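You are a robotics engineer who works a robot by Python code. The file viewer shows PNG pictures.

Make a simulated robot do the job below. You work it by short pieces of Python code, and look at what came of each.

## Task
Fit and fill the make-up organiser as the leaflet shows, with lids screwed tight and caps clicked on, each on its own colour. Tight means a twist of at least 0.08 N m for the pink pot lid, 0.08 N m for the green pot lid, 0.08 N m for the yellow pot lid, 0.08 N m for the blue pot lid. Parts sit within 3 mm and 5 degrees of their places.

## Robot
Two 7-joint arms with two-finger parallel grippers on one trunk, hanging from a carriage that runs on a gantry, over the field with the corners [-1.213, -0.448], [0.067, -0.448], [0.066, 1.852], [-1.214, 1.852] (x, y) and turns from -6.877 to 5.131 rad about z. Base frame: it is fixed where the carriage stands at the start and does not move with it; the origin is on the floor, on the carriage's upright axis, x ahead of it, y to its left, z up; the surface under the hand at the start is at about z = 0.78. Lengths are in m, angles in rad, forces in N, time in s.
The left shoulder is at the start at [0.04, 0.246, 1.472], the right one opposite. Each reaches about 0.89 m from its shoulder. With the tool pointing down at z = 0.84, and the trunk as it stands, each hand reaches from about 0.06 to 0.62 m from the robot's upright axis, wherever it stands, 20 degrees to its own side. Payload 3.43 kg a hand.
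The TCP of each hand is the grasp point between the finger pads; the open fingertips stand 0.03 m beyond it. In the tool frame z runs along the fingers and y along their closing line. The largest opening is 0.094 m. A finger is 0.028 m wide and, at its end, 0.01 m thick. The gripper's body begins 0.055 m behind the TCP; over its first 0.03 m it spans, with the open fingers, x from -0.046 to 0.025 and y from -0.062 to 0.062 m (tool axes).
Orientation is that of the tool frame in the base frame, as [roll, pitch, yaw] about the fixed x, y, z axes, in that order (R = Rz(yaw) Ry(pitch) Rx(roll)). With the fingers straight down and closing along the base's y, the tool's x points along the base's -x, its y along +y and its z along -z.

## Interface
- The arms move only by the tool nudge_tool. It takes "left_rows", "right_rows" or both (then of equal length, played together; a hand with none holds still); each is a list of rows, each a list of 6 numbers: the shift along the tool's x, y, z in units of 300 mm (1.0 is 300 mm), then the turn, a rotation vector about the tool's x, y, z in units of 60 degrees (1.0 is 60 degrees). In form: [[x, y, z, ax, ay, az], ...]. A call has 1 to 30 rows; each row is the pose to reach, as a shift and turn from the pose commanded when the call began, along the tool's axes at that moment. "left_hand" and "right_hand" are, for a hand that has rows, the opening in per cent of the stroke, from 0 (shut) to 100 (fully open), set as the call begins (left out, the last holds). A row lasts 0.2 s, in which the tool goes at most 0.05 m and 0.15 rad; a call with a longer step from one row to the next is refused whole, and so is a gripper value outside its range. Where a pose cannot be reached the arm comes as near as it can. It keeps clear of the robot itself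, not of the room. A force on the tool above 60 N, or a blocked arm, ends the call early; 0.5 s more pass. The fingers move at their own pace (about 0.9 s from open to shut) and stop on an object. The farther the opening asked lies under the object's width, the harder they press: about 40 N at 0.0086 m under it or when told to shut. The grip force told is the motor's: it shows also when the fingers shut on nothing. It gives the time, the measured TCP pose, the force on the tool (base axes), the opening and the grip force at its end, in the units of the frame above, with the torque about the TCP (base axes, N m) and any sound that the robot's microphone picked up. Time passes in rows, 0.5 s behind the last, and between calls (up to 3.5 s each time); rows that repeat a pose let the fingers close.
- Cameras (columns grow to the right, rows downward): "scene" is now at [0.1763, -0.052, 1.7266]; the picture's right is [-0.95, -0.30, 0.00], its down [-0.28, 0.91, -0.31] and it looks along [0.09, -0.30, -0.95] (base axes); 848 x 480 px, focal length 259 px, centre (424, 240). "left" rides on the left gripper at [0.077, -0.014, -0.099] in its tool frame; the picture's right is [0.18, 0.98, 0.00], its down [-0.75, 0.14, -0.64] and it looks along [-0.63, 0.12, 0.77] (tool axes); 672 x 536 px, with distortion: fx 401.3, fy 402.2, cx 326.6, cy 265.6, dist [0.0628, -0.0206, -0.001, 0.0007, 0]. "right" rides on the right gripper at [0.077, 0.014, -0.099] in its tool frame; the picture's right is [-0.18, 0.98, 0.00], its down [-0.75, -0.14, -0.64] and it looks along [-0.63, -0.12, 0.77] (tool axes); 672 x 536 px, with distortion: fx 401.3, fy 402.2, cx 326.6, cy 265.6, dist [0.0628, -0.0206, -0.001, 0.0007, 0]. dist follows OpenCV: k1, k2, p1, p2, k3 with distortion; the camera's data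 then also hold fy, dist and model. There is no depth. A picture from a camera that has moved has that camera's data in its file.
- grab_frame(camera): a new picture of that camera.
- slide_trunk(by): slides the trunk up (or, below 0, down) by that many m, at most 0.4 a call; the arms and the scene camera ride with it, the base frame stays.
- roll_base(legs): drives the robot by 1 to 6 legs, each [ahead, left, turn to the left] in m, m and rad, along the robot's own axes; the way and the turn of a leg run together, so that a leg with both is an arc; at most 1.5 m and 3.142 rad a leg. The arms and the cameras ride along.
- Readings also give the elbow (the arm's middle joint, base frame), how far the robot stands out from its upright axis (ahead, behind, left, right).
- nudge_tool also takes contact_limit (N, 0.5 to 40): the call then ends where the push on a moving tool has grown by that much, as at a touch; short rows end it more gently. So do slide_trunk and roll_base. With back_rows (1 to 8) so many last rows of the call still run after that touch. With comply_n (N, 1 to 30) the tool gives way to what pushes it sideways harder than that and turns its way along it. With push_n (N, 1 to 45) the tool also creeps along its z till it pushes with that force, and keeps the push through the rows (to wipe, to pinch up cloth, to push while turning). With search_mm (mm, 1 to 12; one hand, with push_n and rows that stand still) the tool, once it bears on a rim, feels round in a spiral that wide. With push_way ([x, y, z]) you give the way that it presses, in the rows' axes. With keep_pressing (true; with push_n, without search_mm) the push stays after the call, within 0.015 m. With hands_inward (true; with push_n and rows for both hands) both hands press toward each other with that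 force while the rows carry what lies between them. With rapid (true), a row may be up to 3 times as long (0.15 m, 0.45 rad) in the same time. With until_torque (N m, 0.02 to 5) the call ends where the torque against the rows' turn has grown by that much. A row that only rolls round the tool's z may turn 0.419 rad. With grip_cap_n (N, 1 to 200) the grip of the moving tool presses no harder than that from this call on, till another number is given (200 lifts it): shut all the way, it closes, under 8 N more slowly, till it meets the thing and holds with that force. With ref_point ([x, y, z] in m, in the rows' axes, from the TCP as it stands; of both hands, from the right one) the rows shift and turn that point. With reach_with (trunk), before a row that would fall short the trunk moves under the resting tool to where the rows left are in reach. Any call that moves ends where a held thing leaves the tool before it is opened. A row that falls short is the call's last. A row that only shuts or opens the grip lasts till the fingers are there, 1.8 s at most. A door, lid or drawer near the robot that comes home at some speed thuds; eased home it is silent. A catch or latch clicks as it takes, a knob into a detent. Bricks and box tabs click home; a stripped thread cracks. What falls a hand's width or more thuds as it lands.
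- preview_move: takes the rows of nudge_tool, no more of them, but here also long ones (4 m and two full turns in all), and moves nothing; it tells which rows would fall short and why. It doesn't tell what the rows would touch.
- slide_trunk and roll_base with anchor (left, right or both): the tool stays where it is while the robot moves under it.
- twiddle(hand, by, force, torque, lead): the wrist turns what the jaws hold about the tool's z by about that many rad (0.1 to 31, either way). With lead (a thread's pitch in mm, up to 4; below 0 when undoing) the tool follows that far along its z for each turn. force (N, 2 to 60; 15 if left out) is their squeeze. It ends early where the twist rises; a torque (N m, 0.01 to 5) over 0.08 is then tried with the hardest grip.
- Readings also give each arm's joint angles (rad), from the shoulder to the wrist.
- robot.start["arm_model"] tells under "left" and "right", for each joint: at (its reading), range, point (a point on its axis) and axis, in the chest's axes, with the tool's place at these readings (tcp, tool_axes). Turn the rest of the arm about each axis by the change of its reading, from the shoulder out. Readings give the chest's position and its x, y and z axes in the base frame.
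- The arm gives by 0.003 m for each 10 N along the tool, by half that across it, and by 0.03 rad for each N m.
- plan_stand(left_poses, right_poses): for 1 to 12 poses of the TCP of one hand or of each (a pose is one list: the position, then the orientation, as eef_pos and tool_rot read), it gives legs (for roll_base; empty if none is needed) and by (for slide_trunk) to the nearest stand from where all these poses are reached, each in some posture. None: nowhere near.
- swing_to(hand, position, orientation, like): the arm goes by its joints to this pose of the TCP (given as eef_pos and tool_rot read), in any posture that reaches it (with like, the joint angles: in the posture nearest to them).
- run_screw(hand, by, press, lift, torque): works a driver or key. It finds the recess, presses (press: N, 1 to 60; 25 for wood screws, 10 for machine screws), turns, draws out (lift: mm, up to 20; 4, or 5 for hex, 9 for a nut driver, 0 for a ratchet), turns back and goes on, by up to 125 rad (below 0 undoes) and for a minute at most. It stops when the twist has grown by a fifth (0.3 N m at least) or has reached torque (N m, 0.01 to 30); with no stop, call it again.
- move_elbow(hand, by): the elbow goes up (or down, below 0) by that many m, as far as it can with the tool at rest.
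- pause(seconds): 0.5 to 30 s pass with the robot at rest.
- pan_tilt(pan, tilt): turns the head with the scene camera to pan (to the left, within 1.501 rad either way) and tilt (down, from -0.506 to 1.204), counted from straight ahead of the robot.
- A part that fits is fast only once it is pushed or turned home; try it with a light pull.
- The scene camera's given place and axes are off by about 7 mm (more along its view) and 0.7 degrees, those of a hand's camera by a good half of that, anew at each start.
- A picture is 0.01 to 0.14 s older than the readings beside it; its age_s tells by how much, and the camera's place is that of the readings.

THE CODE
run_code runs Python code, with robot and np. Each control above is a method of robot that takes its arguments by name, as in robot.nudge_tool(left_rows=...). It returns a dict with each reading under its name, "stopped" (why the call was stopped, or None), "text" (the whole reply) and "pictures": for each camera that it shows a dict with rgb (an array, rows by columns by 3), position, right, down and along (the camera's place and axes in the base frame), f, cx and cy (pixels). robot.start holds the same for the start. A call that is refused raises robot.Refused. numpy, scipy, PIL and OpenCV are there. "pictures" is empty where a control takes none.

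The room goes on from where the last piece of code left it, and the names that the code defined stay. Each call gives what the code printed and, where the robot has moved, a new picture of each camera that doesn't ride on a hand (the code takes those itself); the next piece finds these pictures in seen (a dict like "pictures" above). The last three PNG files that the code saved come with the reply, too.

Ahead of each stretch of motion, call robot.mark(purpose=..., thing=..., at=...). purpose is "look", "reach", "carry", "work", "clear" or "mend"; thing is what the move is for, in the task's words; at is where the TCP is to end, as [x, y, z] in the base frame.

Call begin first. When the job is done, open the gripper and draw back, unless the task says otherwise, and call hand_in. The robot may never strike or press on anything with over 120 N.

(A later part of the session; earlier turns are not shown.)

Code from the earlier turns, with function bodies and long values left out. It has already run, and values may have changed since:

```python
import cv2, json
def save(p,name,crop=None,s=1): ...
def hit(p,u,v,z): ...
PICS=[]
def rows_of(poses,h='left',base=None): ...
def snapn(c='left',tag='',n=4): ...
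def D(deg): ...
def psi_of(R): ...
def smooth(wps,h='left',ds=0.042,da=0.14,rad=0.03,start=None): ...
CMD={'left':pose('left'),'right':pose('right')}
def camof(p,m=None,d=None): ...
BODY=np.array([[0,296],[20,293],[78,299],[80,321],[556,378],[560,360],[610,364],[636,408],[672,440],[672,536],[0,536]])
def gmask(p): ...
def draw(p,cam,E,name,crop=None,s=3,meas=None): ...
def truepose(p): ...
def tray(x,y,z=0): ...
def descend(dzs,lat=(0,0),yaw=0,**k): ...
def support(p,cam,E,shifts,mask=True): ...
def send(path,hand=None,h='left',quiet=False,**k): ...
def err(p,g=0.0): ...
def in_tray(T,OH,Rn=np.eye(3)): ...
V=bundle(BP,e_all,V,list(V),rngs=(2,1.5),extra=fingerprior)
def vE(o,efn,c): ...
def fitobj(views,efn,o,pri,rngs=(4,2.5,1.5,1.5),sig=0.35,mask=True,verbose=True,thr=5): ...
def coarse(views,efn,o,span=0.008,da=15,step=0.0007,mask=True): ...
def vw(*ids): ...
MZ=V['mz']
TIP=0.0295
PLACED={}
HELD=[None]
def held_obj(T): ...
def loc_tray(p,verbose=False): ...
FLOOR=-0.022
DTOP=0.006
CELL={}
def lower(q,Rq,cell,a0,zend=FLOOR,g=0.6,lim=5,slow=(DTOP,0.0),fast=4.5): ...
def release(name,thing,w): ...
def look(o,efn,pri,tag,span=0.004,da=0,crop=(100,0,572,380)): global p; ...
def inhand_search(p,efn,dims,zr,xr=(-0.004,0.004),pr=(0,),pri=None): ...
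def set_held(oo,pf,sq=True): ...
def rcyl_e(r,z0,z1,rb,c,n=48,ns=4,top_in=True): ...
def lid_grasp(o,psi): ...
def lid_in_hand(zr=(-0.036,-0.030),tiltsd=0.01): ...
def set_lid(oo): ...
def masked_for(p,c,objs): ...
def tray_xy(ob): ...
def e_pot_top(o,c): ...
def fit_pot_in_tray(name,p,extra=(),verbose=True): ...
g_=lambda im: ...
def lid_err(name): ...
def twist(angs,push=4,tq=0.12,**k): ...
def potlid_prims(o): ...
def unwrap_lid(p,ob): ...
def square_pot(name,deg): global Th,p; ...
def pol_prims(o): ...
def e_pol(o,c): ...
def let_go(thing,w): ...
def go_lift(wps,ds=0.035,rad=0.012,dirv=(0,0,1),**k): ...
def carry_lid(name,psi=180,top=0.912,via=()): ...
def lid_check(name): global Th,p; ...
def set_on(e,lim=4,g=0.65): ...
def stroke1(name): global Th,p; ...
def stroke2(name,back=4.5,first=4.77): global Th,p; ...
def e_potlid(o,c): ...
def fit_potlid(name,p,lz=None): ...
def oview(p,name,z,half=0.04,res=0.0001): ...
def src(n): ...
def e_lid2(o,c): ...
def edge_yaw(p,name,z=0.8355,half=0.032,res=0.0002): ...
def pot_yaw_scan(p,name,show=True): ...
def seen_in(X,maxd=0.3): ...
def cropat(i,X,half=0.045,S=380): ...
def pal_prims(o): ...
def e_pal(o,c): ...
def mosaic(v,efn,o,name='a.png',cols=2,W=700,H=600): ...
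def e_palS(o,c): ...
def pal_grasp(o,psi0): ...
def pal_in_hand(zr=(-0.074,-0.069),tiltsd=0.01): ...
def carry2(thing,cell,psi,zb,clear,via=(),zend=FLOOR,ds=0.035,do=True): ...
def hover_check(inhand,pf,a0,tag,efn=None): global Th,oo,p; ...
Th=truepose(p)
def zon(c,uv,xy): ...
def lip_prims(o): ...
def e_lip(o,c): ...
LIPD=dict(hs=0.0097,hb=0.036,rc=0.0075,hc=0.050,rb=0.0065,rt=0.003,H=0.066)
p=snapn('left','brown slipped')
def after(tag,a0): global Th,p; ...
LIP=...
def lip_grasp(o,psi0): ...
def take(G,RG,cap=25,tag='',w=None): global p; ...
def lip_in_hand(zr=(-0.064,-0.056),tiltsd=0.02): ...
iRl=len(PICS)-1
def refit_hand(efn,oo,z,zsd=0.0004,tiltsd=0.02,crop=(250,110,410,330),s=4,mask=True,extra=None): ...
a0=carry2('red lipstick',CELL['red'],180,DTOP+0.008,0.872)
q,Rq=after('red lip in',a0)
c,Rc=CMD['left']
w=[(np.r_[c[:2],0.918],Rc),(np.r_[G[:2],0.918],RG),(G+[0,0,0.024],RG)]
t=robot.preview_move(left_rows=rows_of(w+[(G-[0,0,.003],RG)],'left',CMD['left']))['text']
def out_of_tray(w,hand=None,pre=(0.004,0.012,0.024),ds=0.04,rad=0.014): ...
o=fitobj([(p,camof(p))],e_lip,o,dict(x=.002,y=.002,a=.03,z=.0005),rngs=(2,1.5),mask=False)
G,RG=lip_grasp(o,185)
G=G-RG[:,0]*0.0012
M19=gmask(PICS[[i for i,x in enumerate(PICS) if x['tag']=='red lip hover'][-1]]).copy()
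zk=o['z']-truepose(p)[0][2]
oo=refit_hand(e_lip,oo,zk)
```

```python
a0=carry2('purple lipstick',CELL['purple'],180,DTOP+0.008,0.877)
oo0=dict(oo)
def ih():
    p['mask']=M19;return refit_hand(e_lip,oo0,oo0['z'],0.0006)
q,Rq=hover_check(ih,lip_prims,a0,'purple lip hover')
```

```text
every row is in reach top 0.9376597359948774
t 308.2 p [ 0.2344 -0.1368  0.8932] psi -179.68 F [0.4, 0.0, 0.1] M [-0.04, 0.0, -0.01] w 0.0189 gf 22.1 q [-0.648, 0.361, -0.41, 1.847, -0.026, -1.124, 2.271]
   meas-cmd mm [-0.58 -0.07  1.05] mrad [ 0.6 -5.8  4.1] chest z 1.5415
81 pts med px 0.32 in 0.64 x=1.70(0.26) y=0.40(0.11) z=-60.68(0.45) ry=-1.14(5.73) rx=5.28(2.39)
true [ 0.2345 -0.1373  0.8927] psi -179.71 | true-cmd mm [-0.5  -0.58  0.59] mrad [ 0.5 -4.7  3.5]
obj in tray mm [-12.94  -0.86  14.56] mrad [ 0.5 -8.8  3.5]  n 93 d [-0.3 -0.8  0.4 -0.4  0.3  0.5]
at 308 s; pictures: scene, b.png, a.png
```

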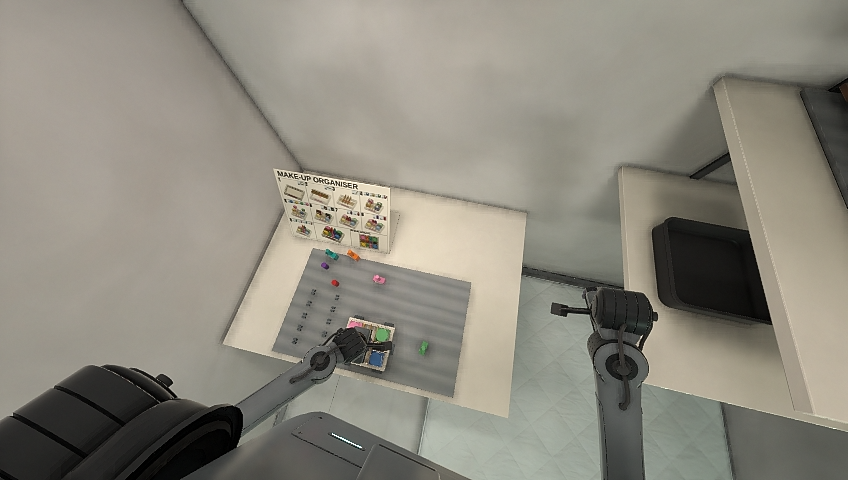

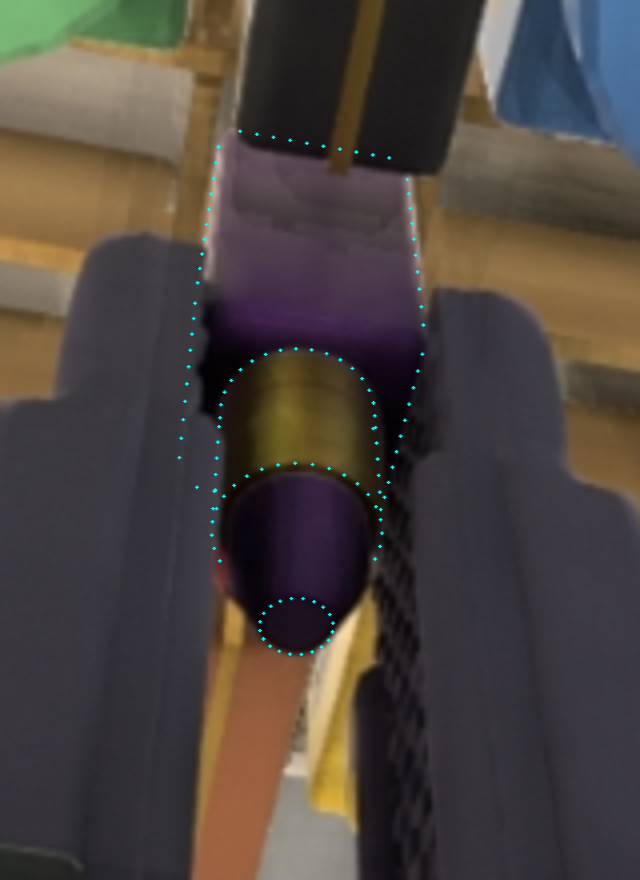

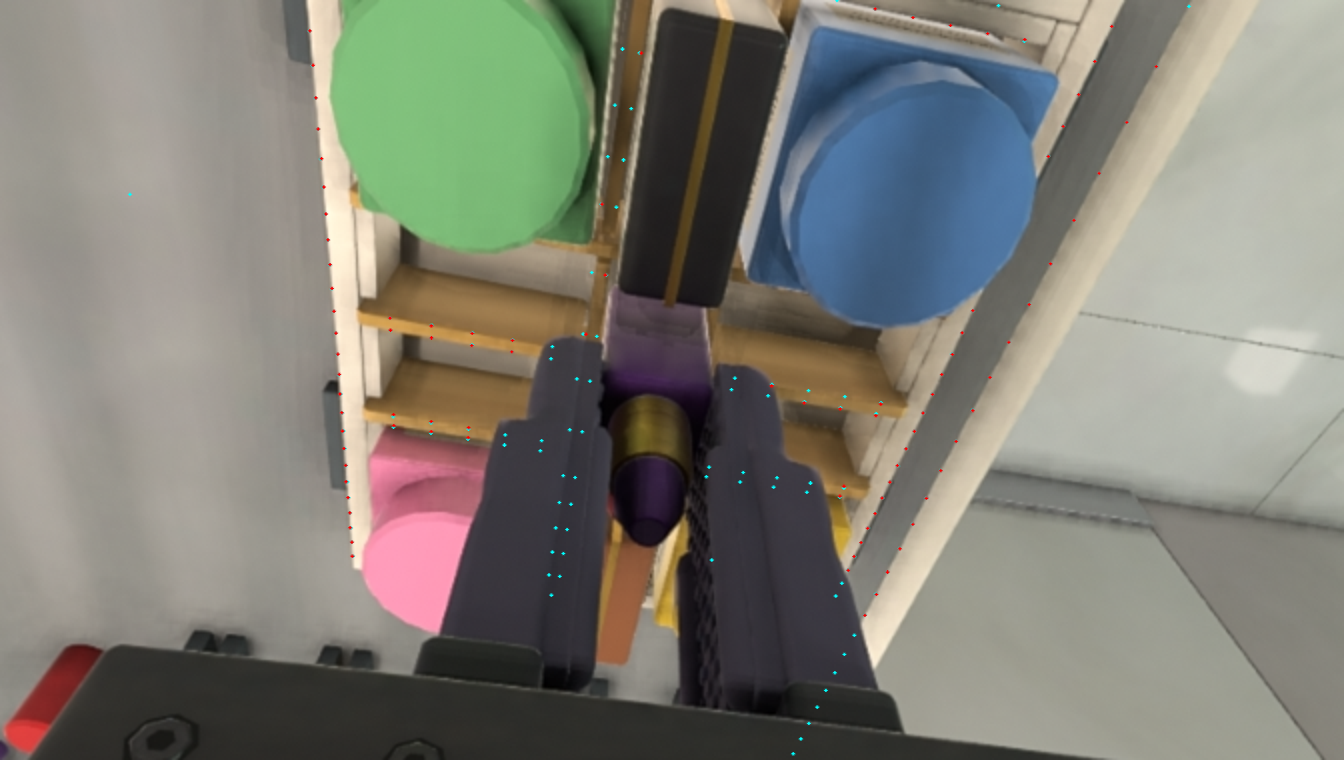

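```python
r=lower(q,Rq,(-0.0132,-0.0002),a0,g=0.6,lim=4,slow=(DTOP,))
q,Rq=after('purple lip in',a0)
```

```text
t 310.9 p [ 0.2343 -0.134   0.8652] psi -179.68 F [-0.4, -0.1, 1.4] M [0.0, -0.01, -0.02] w 0.0189 gf 23.0 q [-0.609, 0.337, -0.422, 1.742, -0.012, -1.061, 2.253]
   >> ["stopped in row 11 (left hand): the force on the tool changed by as much as was asked; the commanded pose now lies on the row's line, as far along as the tool got"]
   meas-cmd mm [-0.52  2.33 -0.02] mrad [ 0.6 -5.8  5.5] chest z 1.5415
true [ 0.2343 -0.1361  0.8649] psi -179.75 | true-cmd mm [-0.51  0.27 -0.28] mrad [ 0.1 -4.   4.2]
obj in tray [-13.15   0.36 -13.25] [ 0.1 -8.1  2.8]
at 311 s; pictures: scene, a.png
```

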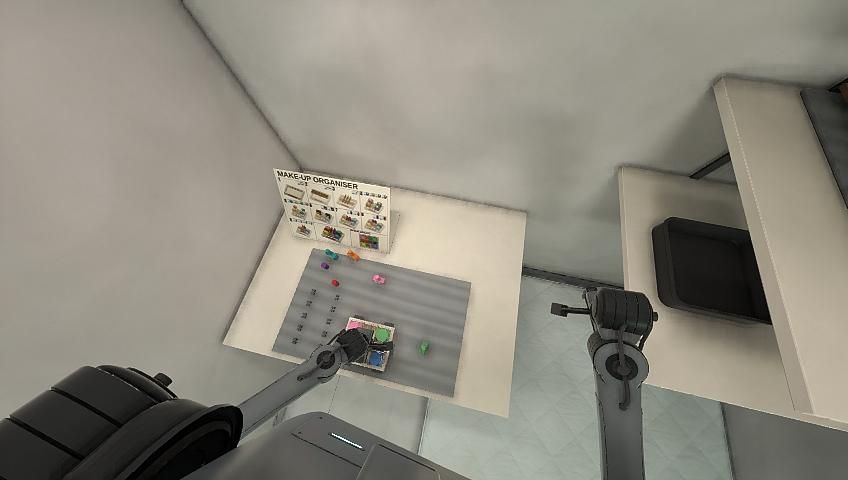

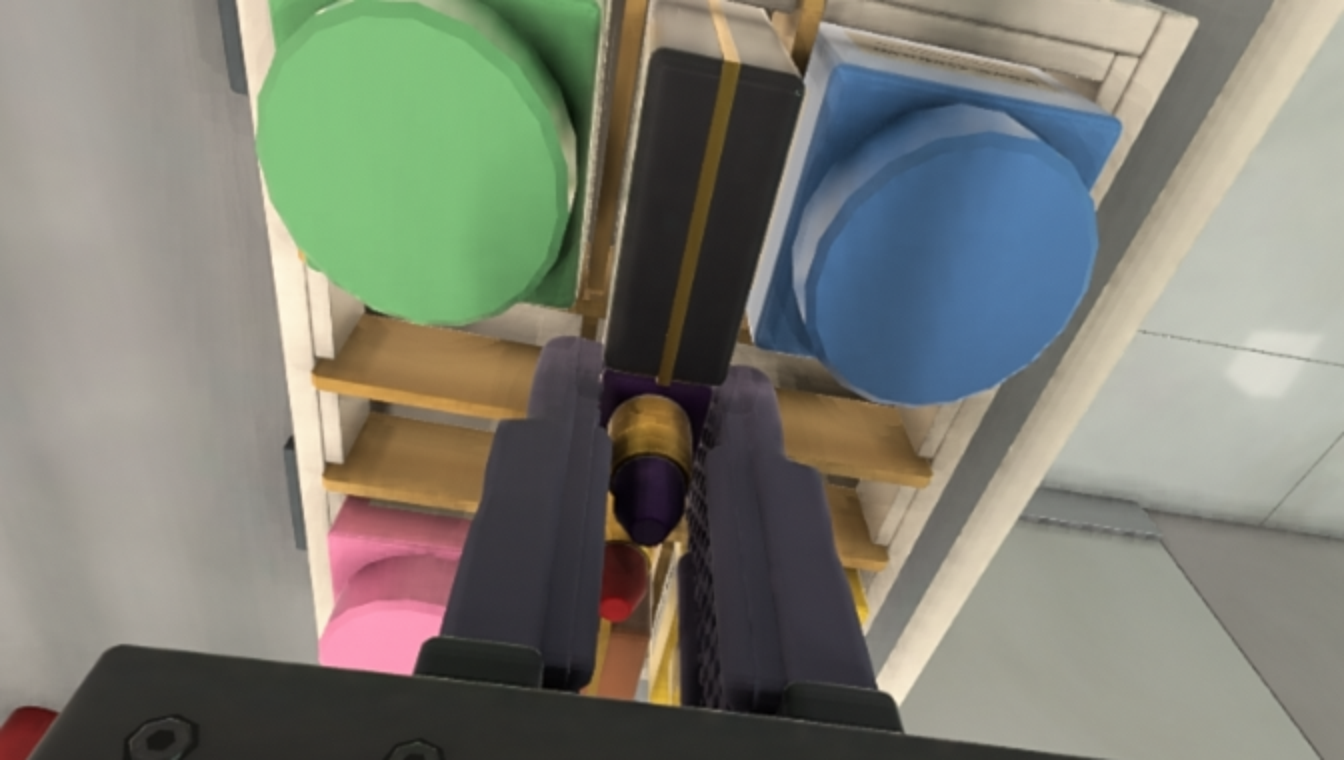

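```python
print(p['d']*1000,len(p['meas']));print(r['text'][:260])
E=p['E'];draw(p,camof(p),E[~np.isnan(E).any(1)],'a.png',(100,0,640,380),3,p['meas'])
c=camof(p)
for nm,uv,z in [('palette top +x,-y corner',(303.5,183.5),0.8515),('palette top +x,+y corner',(362,192),0.8515),('red tip',(309,303),0.8615)]:
    print(nm,((hit(c,*uv,z)-tray(0,0))*1000).round(1))
save(p,'b.png',(250,140,410,330),6)
```

```text
[ 0.5703 -1.2896  0.4258 -0.5977 -0.2099  0.5121] 93
t: 310.9
left_eef_pos: [0.2343, -0.134, 0.8652]
left_tool_rot: [3.141, 0.011, -3.136]
left_ft_force: [-0.4, -0.1, 1.4]
left_moment: [0.0, -0.01, -0.02]
left_grip_width: 0.0189
left_finger_force: 23.0
left_joint angles: [-0.609, 0.337, -0.422, 1.742, -0.012, -1
palette top +x,-y corner [-29.8  -9.   34. ]
palette top +x,+y corner [-30.4   9.5  34. ]
red tip [11.9 -0.3 44. ]
at 311 s; pictures: a.png, b.png
```

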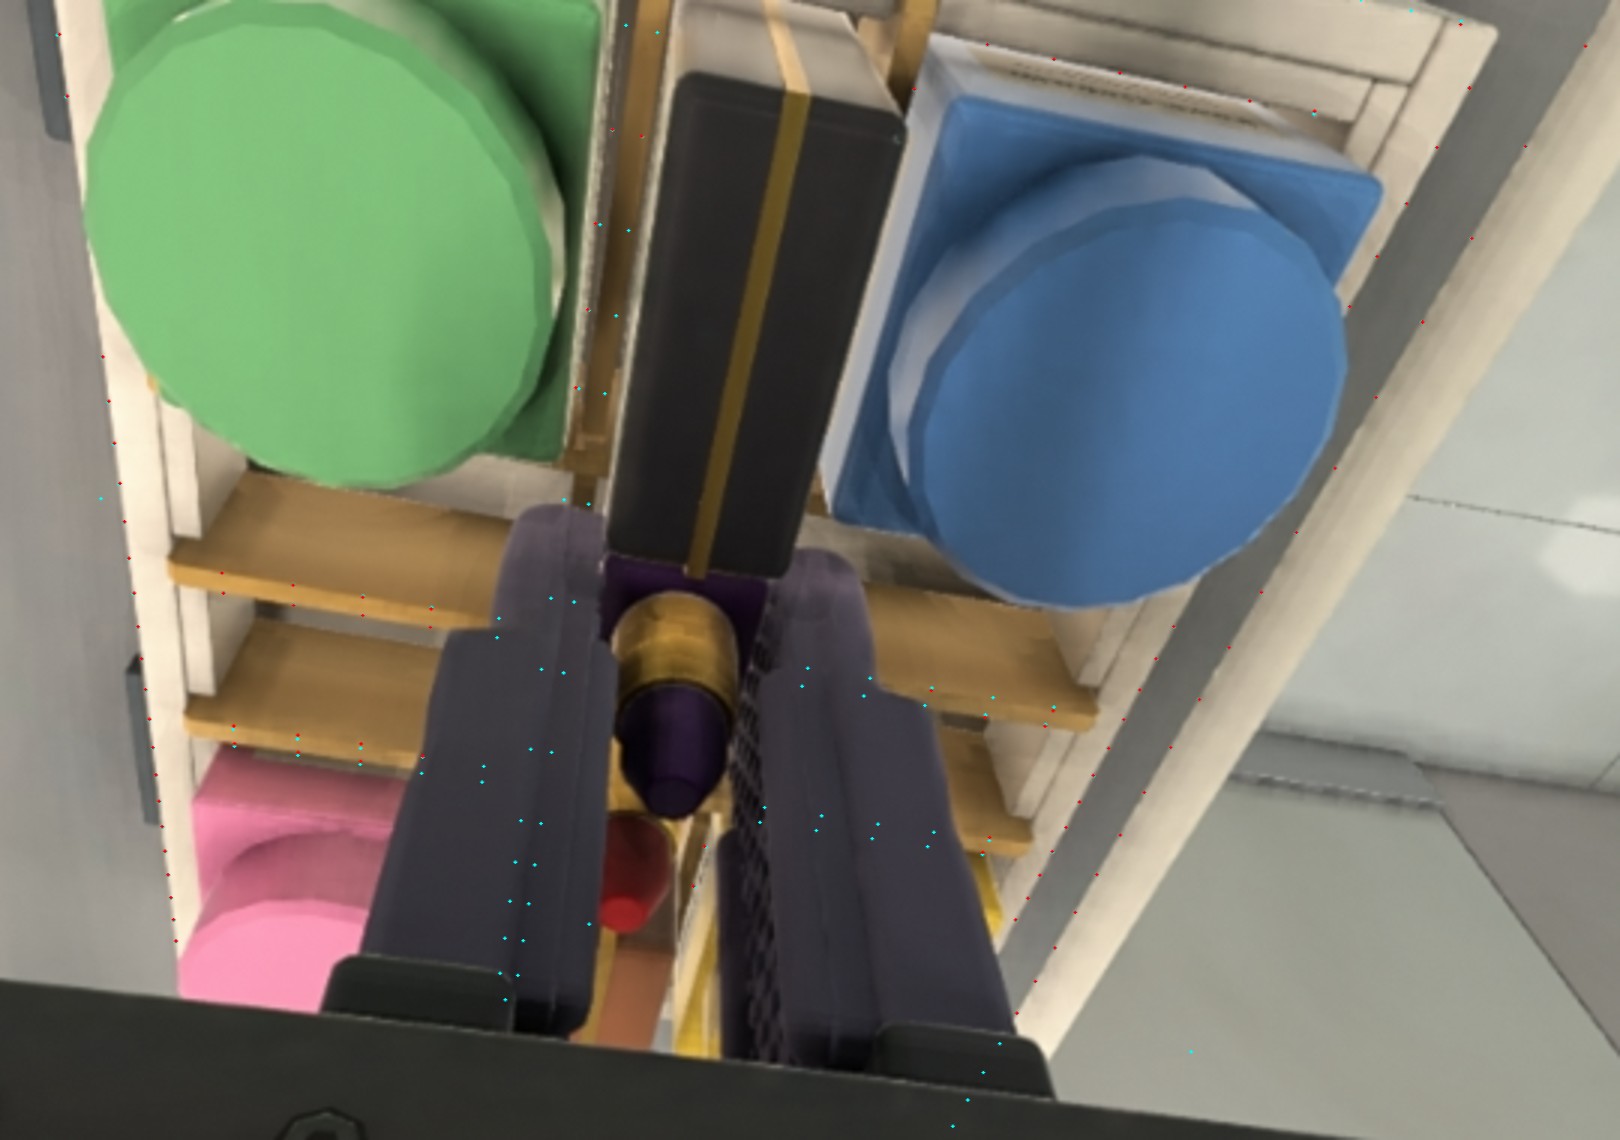

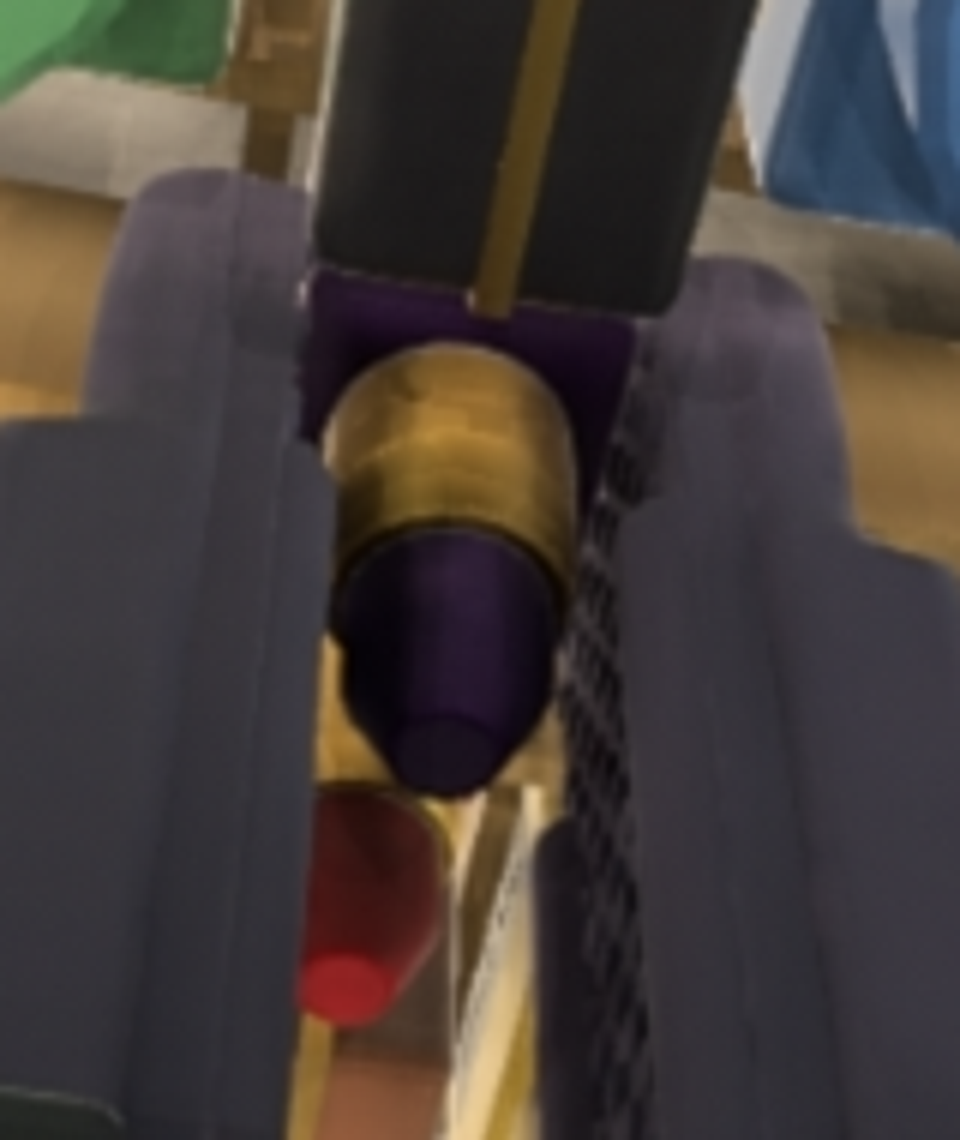

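```python
r=descend([0.0,1.3,2.6,3.9,5.2,6.5,7.8,9.1,10.4,11.7],lat=(-0.0006,-0.0008),contact_limit=4)
q,Rq=after('purple lip in 2',a0)
```

```text
t 312.1 p [ 0.2346 -0.1373  0.8634] psi -179.68 F [0.4, 0.0, 0.2] M [-0.02, -0.03, -0.01] w 0.0189 gf 22.7 q [-0.607, 0.335, -0.422, 1.74, -0.012, -1.063, 2.251]
   >> ["stopped in row 4 (left hand): the force on the tool changed by as much as was asked; the commanded pose now lies on the row's line, as far along as the tool got"]
   meas-cmd mm [ 0.38 -0.17  0.04] mrad [ 0.6 -5.8  5.5] chest z 1.5415
true [ 0.2342 -0.1368  0.8649] psi -179.72 | true-cmd mm [-0.06  0.31  1.51] mrad [ 0.8 -4.8  4.8]
obj in tray [-13.26  -0.36 -13.3 ] [ 0.8 -8.9  3.4]
at 312 s; pictures: scene, a.png
```

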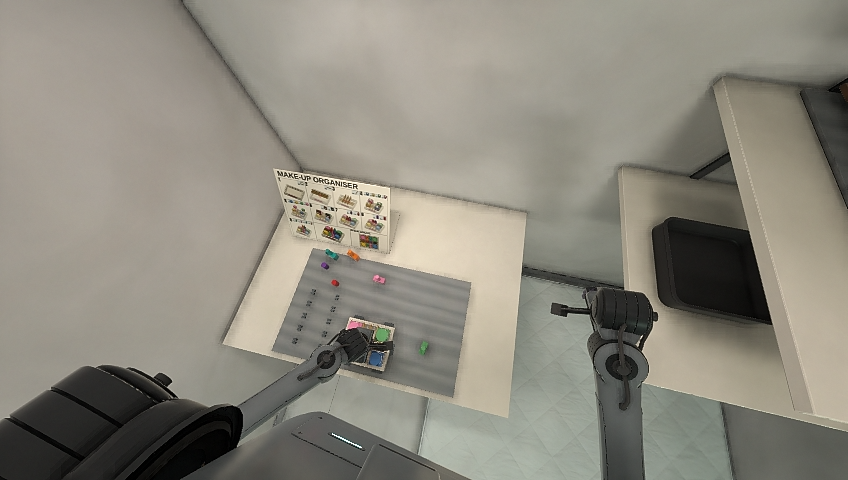

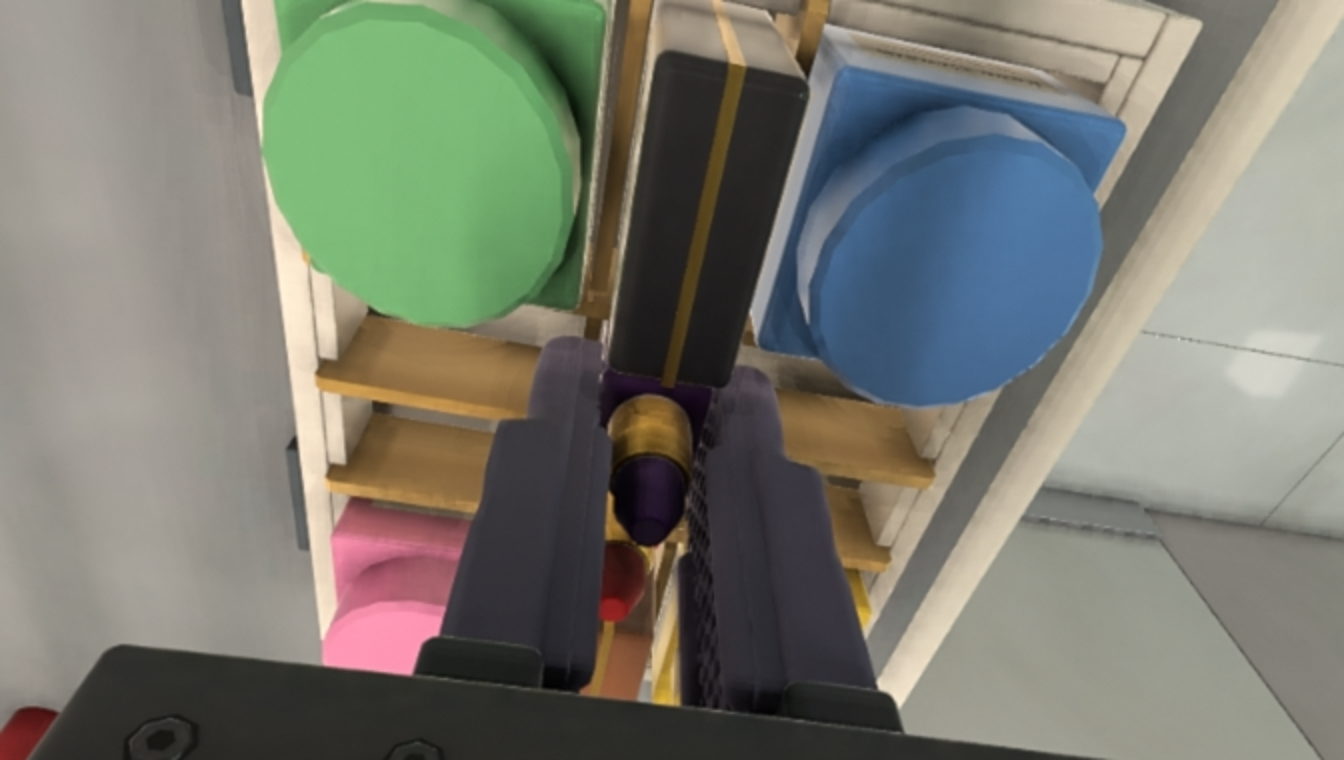

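```python
robot.mark(purpose='mend',thing='purple lipstick',at=(Th[0]+[-0.001,0,-0.009]).tolist())
c,Rc=CMD['left'];c=np.r_[c[:2],Th[0][2]]
send([(c+[0,0,0.0015],Rc),(c+[-0.0013,0,0.0015],Rc),(c+[-0.0013,0,0.0005],Rc)]+[(c+[-0.0013,0,-z*1e-3],Rc) for z in np.arange(0.8,12.6,1.3)],contact_limit=4)
q,Rq=after('purple lip in 3',a0)
```

```text
t 315.3 p [ 0.233  -0.1368  0.8557] psi -179.68 F [0.2, 0.4, 0.5] M [0.01, 0.0, 0.0] w 0.0189 gf 22.1 q [-0.593, 0.325, -0.426, 1.705, -0.007, -1.044, 2.244]
   >> ["stopped in row 13 (left hand): the force on the tool changed by as much as was asked; the commanded pose now lies on the row's line, as far along as the tool got"]
   meas-cmd mm [ 0.08  0.33 -0.02] mrad [ 0.6 -5.8  5.5] chest z 1.5415
true [ 0.2332 -0.137   0.8563] psi -179.71 | true-cmd mm [0.24 0.1  0.56] mrad [ 0.2 -4.2  4.9]
obj in tray [-14.29  -0.6  -21.9 ] [ 0.2 -8.3  3.5]
at 315 s; pictures: scene, a.png
```

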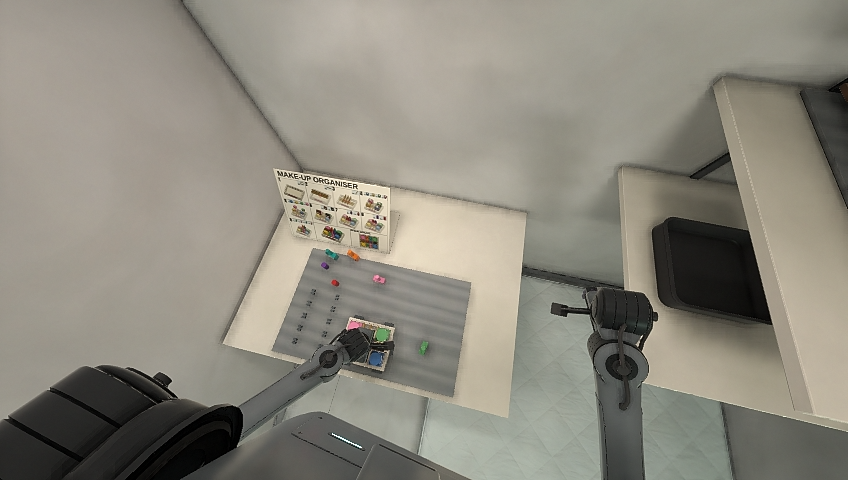

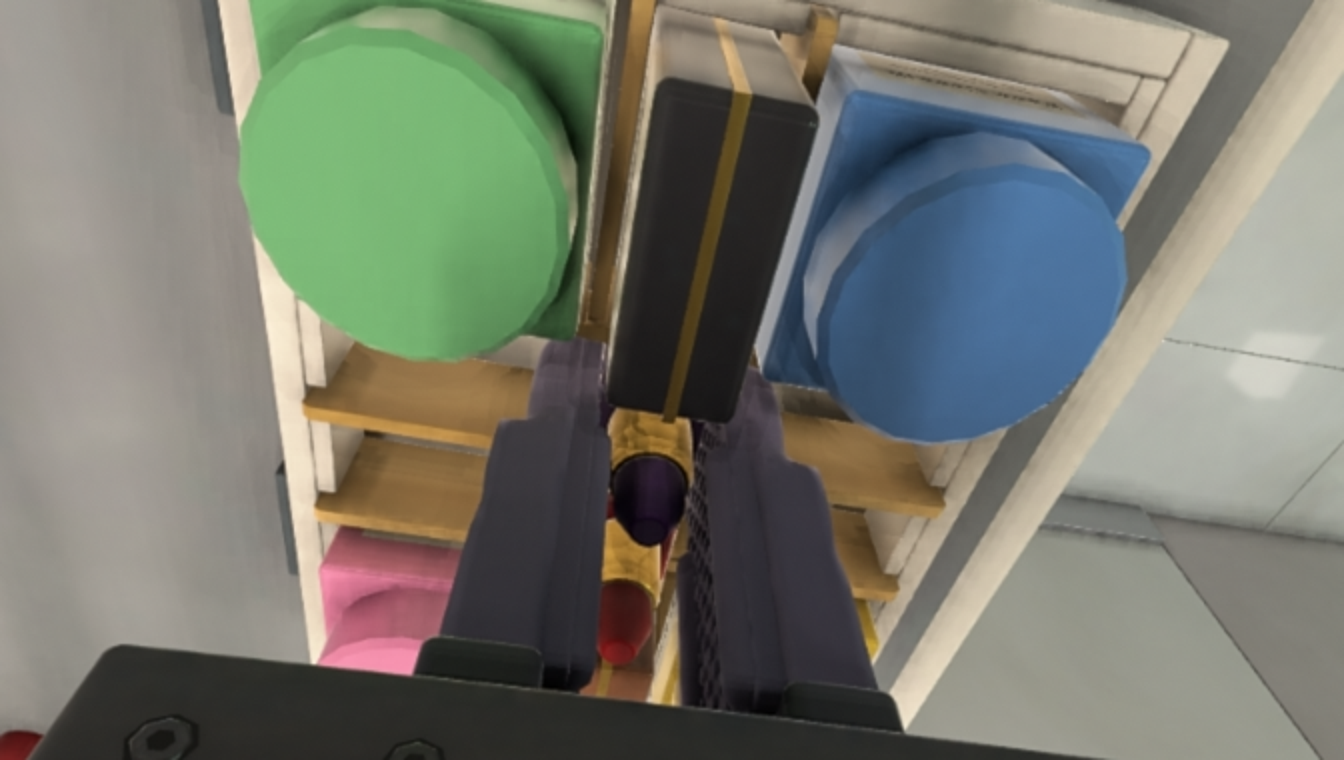

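```python
def cap_prims(o): return [('c',o['r'],0,o['h'])]
def e_cap(o,c): return rcyl_e(o['r'],0,o['h'],0.0008,c,n=32,ns=10,top_in=False)
CAP={}
print(seen_in([0.428,-0.316,0.805],0.27),seen_in([0.493,-0.372,0.805],0.27))
ids={x['tag']:i for i,x in enumerate(PICS)}
def unmasked(i):
    x=dict(PICS[i]);m=np.zeros(x['rgb'].shape[:2],np.uint8);cv2.fillPoly(m,[BODY],1);x['mask']=cv2.dilate(m,np.ones((9,9),np.uint8))>0;return (x,camof(x))
v=[unmasked(i) for i in (97,iRl)]
res=[]
for h in (0.030,0.033,0.036,0.039,0.042):
    q_=coarse(v,e_cap,dict(x=0.493,y=-0.372,z=MZ,a=0,r=0.0098,h=h),0.008,0);res.append((sum(support(pp,cc,vE(q_,e_cap,cc),np.zeros((1,3)))[0] for pp,cc in v),q_))
oc=max(res,key=lambda t:t[0])[1];oc=fitobj(v,e_cap,oc,dict(x=.003,y=.003,r=.001,h=.003),rngs=(3,2,1.5));CAP['purple']=oc
for vv in v: fitobj([vv],e_cap,oc,dict(x=.003,y=.003,r=.001,h=.003),rngs=(3,2,1.5))
mosaic(v,e_cap,oc,'a.png',W=600,H=700)
CAPD=dict(r=oc['r'],h=oc['h'])
v=vw(11,12,34,85);orc=coarse(v,e_cap,dict(CAPD,x=0.428,y=-0.316,z=MZ,a=0),0.008,0);orc=fitobj(v,e_cap,orc,dict(x=.003,y=.003,r=.001,h=.003),rngs=(3,2,1.5));CAP['red']=orc
mosaic(v,e_cap,orc,'b.png',cols=4,W=400,H=500)
```

```text
[(11, 0.227), (34, 0.157), (35, 0.155)] [(97, 0.237), (98, 0.22), (101, 0.236), (102, 0.219), (105, 0.202), (106, 0.184)]
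104 pts med px 0.25 in 0.85 x=491.82(0.12) y=-371.44(0.08) r=9.59(0.06) h=34.93(0.24)
52 pts med px 0.15 in 1.00 x=491.62(0.21) y=-371.23(0.11) r=9.68(0.09) h=34.78(0.34)
52 pts med px 0.14 in 0.94 x=491.81(0.14) y=-371.55(0.09) r=9.62(0.07) h=34.77(0.29)
159 pts med px 0.22 in 0.91 x=428.46(0.05) y=-315.47(0.04) r=9.81(0.03) h=34.66(0.14)
at 315 s; pictures: a.png, b.png
```

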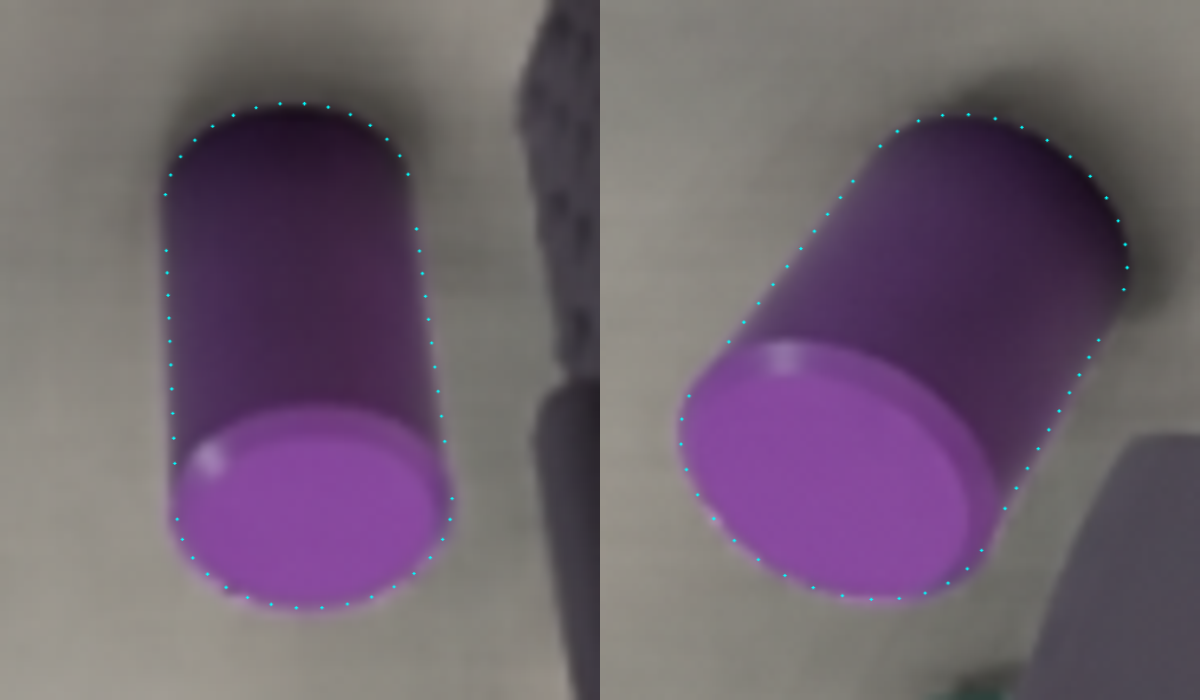

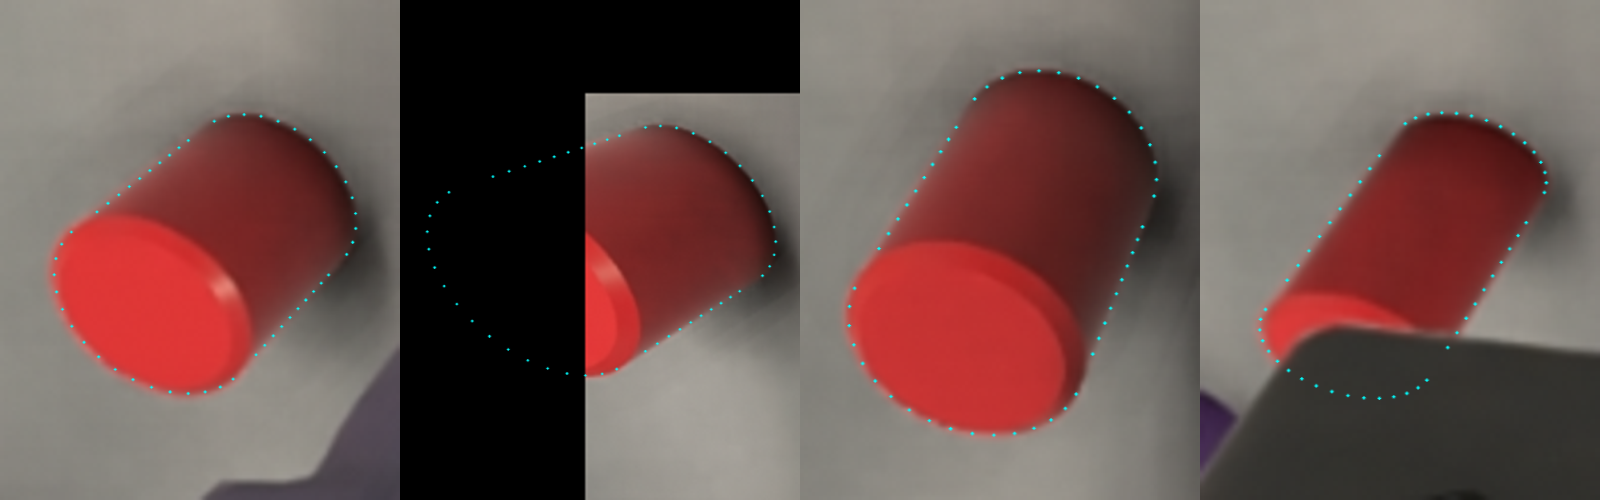

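```python
CAPD=dict(r=0.00975,h=0.0348);CAP['red'].update(CAPD);CAP['purple'].update(CAPD);CGZ=0.014
def cap_grasp(o,psi): return np.array([o['x'],o['y'],o['z']+CGZ+TIP]),D(psi)
o=CAP['red'];G,RG=cap_grasp(o,180);c,Rc=CMD['left']
w=[(np.r_[c[0]+0.0006,c[1],0.920],Rc),(np.r_[G[:2],0.920],RG),(G+[0,0,0.028],RG)]
t=robot.preview_move(left_rows=rows_of(w+[(G-[0,0,.003],RG)],'left',CMD['left']))['text'];print(t)
if t.startswith('every'):
    release('purple','purple lipstick',0.032)
    robot.mark(purpose='reach',thing='red cap',at=G.tolist())
    c,Rc=CMD['left'];P=[(c+[0.0006,0,z],Rc) for z in (0.004,0.012,0.024)]
    send(P+smooth(w,'left',0.04,0.14,0.014,start=P[-1]))
    o=look(o,e_cap,dict(x=.002,y=.002,z=.0005),'at red cap',span=0.003)
```

```text
every row is in reach
t 319.4 p [ 0.4304 -0.315   0.86  ] psi -179.91 F [-0.3, -0.2, 0.4] M [0.02, -0.04, 0.03] w 0.0321 gf 0.1 q [-0.234, 0.202, 0.349, 1.346, -0.632, -1.11, 1.981]
   meas-cmd mm [1.94 0.47 1.45] mrad [1.6 0.  1.6] chest z 1.5412
true [ 0.4307 -0.3151  0.8599] psi -179.88 | true-cmd mm [2.2  0.38 1.34] mrad [ 1.5 -1.   2. ]
52 pts med px 0.50 in 0.67 x=428.54(0.21) y=-315.20(0.08) z=787.04(0.40)
at 319 s; pictures: scene, a.png
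```

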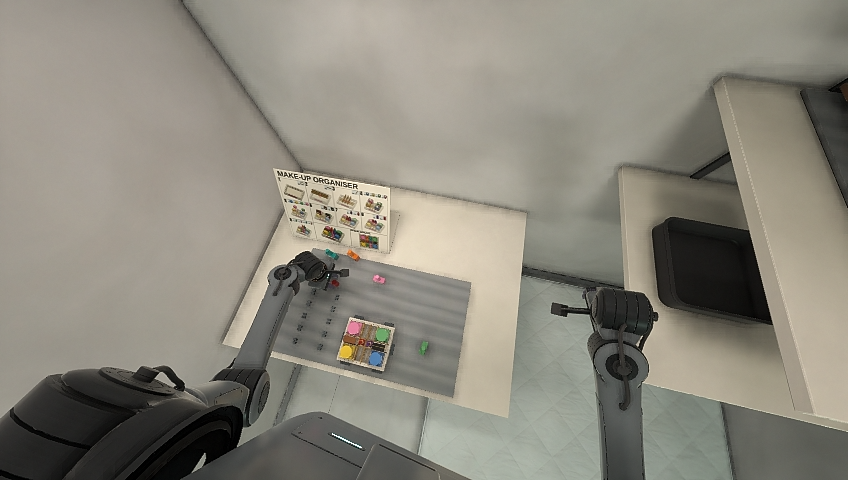

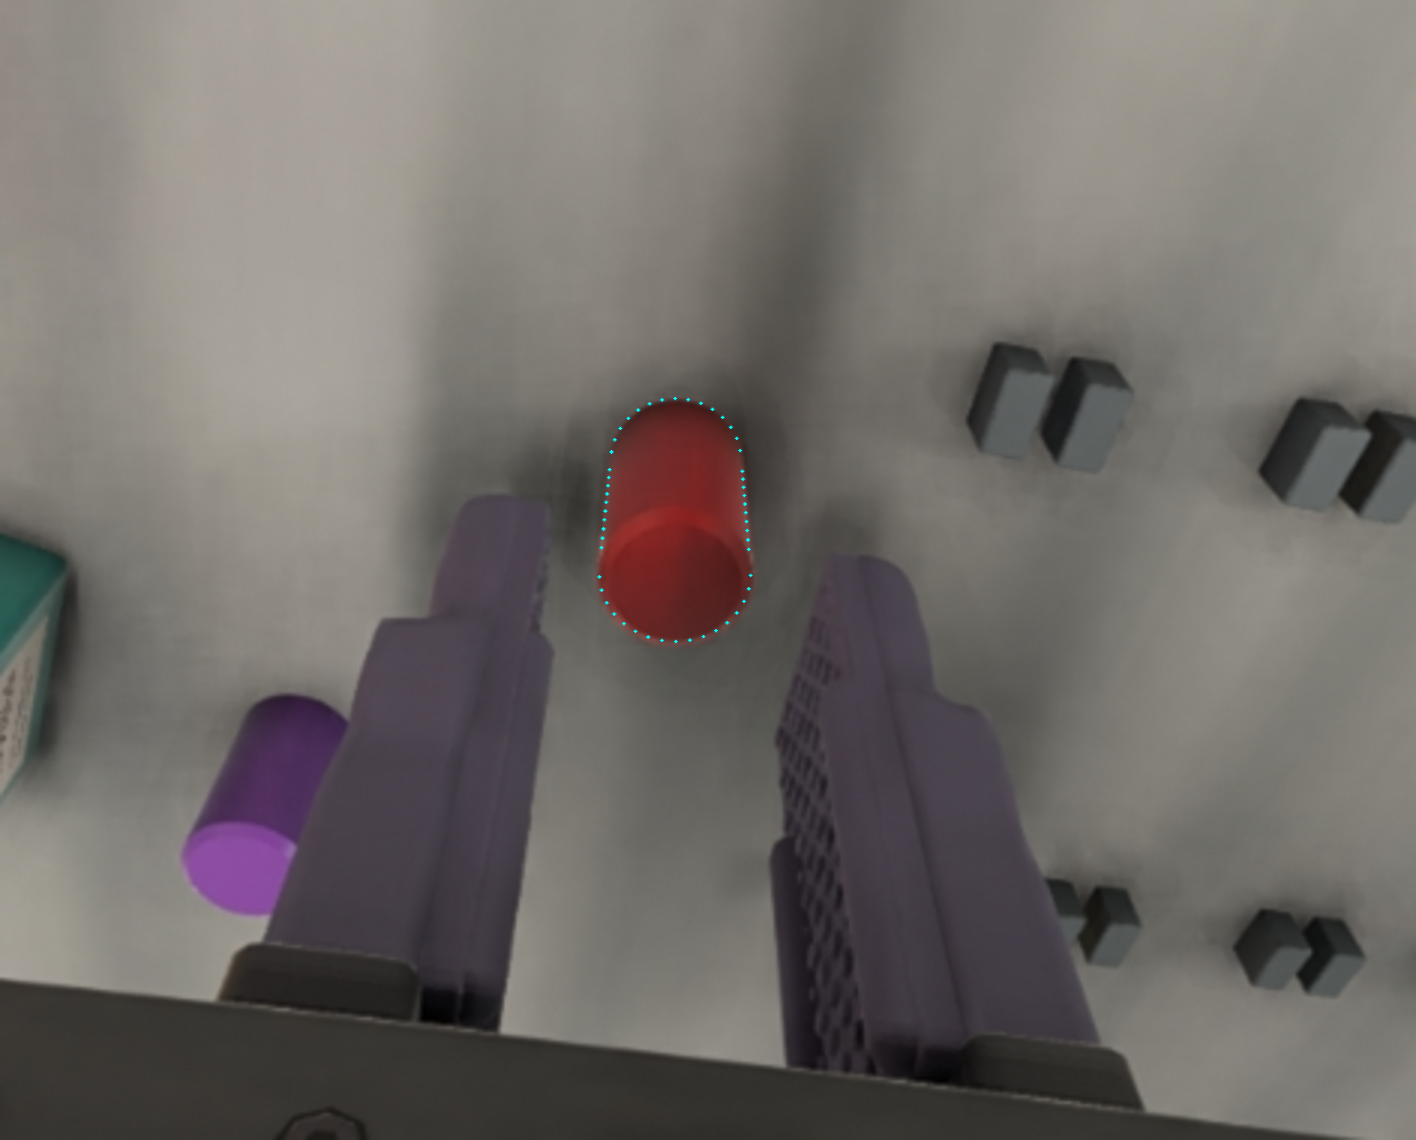

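```python
CAP['red']=o;G,RG=cap_grasp(o,180);take(G,RG,cap=32,tag='red cap');p['mask']=M19
def cap_in_hand(zk):
    oo,c=inhand_search(p,e_cap,CAPD,(zk-0.001,zk+0.001),pri=dict(x=.002,y=.0007,z=.0005,ry=.01))
    oo=refit_hand(e_cap,oo,zk,0.0005,0.01);oo['square']=False;return oo
def set_cap(oo):
    oo=dict(oo,rx=0,y=oo['y']*0.5);set_held(oo,cap_prims,sq=False)
zk=o['z']-truepose(p)[0][2];print(zk);oo=cap_in_hand(zk);set_cap(oo)
```

```text
t 321.5 p [ 0.4267 -0.3146  0.831 ] psi -179.91 F [0.1, -0.6, -0.2] M [0.01, 0.01, 0.0] w 0.0187 gf 29.7 q [-0.202, 0.227, 0.279, 1.227, -0.536, -1.023, 1.939]
   meas-cmd mm [-0.83  0.86  1.46] mrad [ 1.  -1.2  2.1] chest z 1.5411
-0.0434636121960843
34 pts med px 0.22 in 0.82 x=-0.97(0.25) y=-0.37(0.11) z=-44.18(0.42) ry=-3.11(7.31)
33 pts med px 0.21 in 0.88 x=-0.55(0.24) y=-0.22(0.11) z=-43.46(0.41) ry=0.74(7.35) rx=1.06(4.32)
at 322 s; pictures: scene, b.png
```

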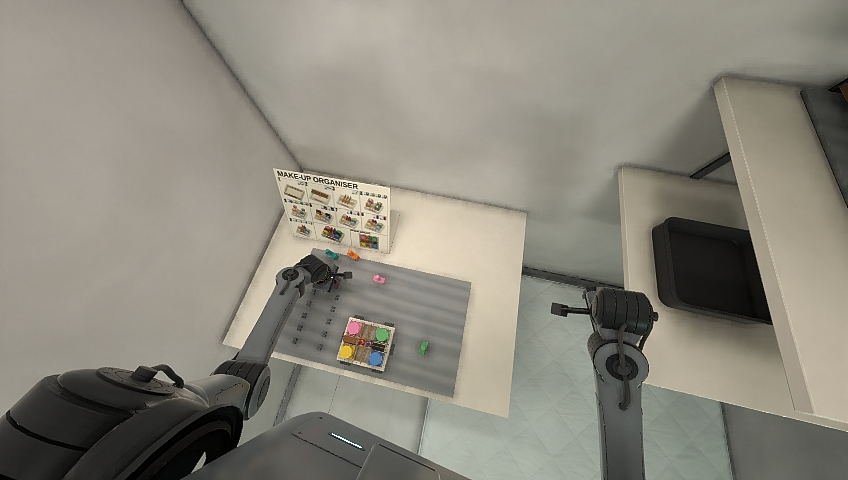

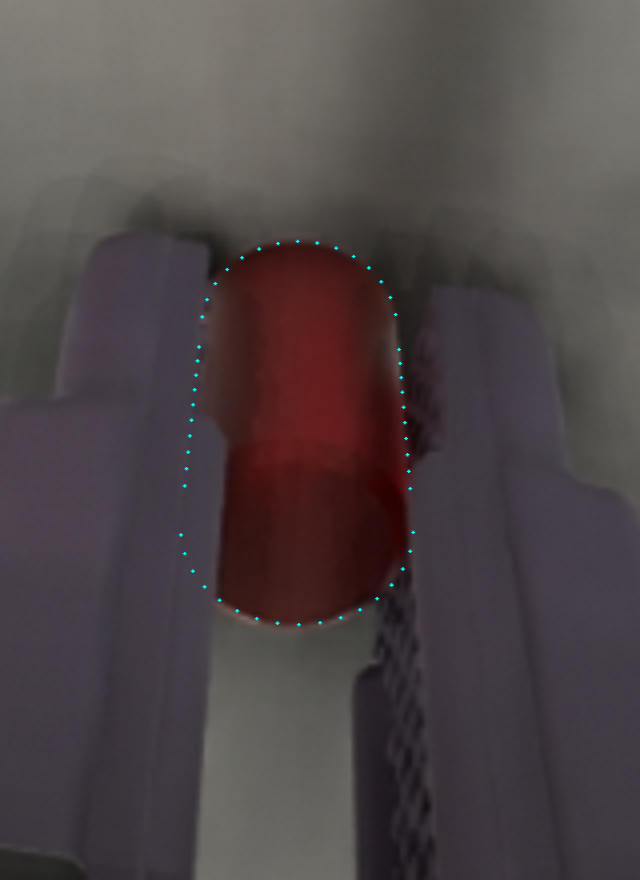

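```python
def lip_under(name,others):
    c=camof(p);ob=dict(PLACED[name][0],**LIPD);ob.update(z=V['tz']+FLOOR,rx=0,ry=0)
    objs=[held_obj(Th)]+[PLACED[k] for k in others]
    pm=masked_for(p,c,objs);v=[(pm,c)]
    ob=coarse(v,e_lip,ob,0.002,0,step=0.0004);ob=fitobj(v,e_lip,ob,dict(x=.001,y=.001,a=.05),rngs=(2,1.5,1.5),thr=3)
    print(name,'lipstick in tray',(tray_xy(ob)*1000).round(2),'yaw',round((np.degrees(ob['a']-V['tyaw'])+45)%90-45,2))
    E=vE(ob,e_lip,c);draw(p,c,E[~np.isnan(E).any(1)],'a.png',(260,70,400,250),6,pm['meas']);return ob
a0=carry2('red cap',(0.0122,-0.0008),180,FLOOR+0.066+0.014,0.884,zend=FLOOR+0.0368)
oo0=dict(oo)
p=snapn('left','red cap hover');p['d']=np.zeros(6);p['mask']=M19;oo=refit_hand(e_cap,oo0,oo0['z'],0.0005,0.01);set_cap(oo)
loc_tray(p);err(p);Th=truepose(p);q,Rq=in_tray(Th,HELD[0][2]);print('cap in tray',(q*1000).round(2),Rq[:,2])
ob=lip_under('red',['purple'])
```

```text
every row is in reach top 0.9274594246643086
t 324.8 p [ 0.258  -0.1373  0.9183] psi -179.91 F [-0.3, 0.7, 0.3] M [-0.03, 0.01, 0.0] w 0.0187 gf 29.9 q [-0.745, 0.323, -0.258, 1.955, -0.126, -1.154, 2.231]
   meas-cmd mm [-0.01  0.2  -0.64] mrad [ 0.6 -1.7  0.1] chest z 1.5413
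32 pts med px 0.24 in 0.84 x=-0.43(0.23) y=0.10(0.12) z=-43.33(0.41) ry=-2.49(7.36) rx=2.99(4.42)
true [ 0.2577 -0.1369  0.9194] psi -179.85 | true-cmd mm [-0.28  0.57  0.49] mrad [ 0.1 -2.   1.1]
cap in tray [11.89 -0.39 58.62] [ 0.0013 -0.0001  1.    ]
78 pts med px 0.43 in 0.63 x=260.12(0.10) y=-137.17(0.06) a=-178.32deg(0.63)
red lipstick in tray [ 13.8   -0.58 -22.  ] yaw 1.59
at 325 s; pictures: scene, b.png, a.png
```

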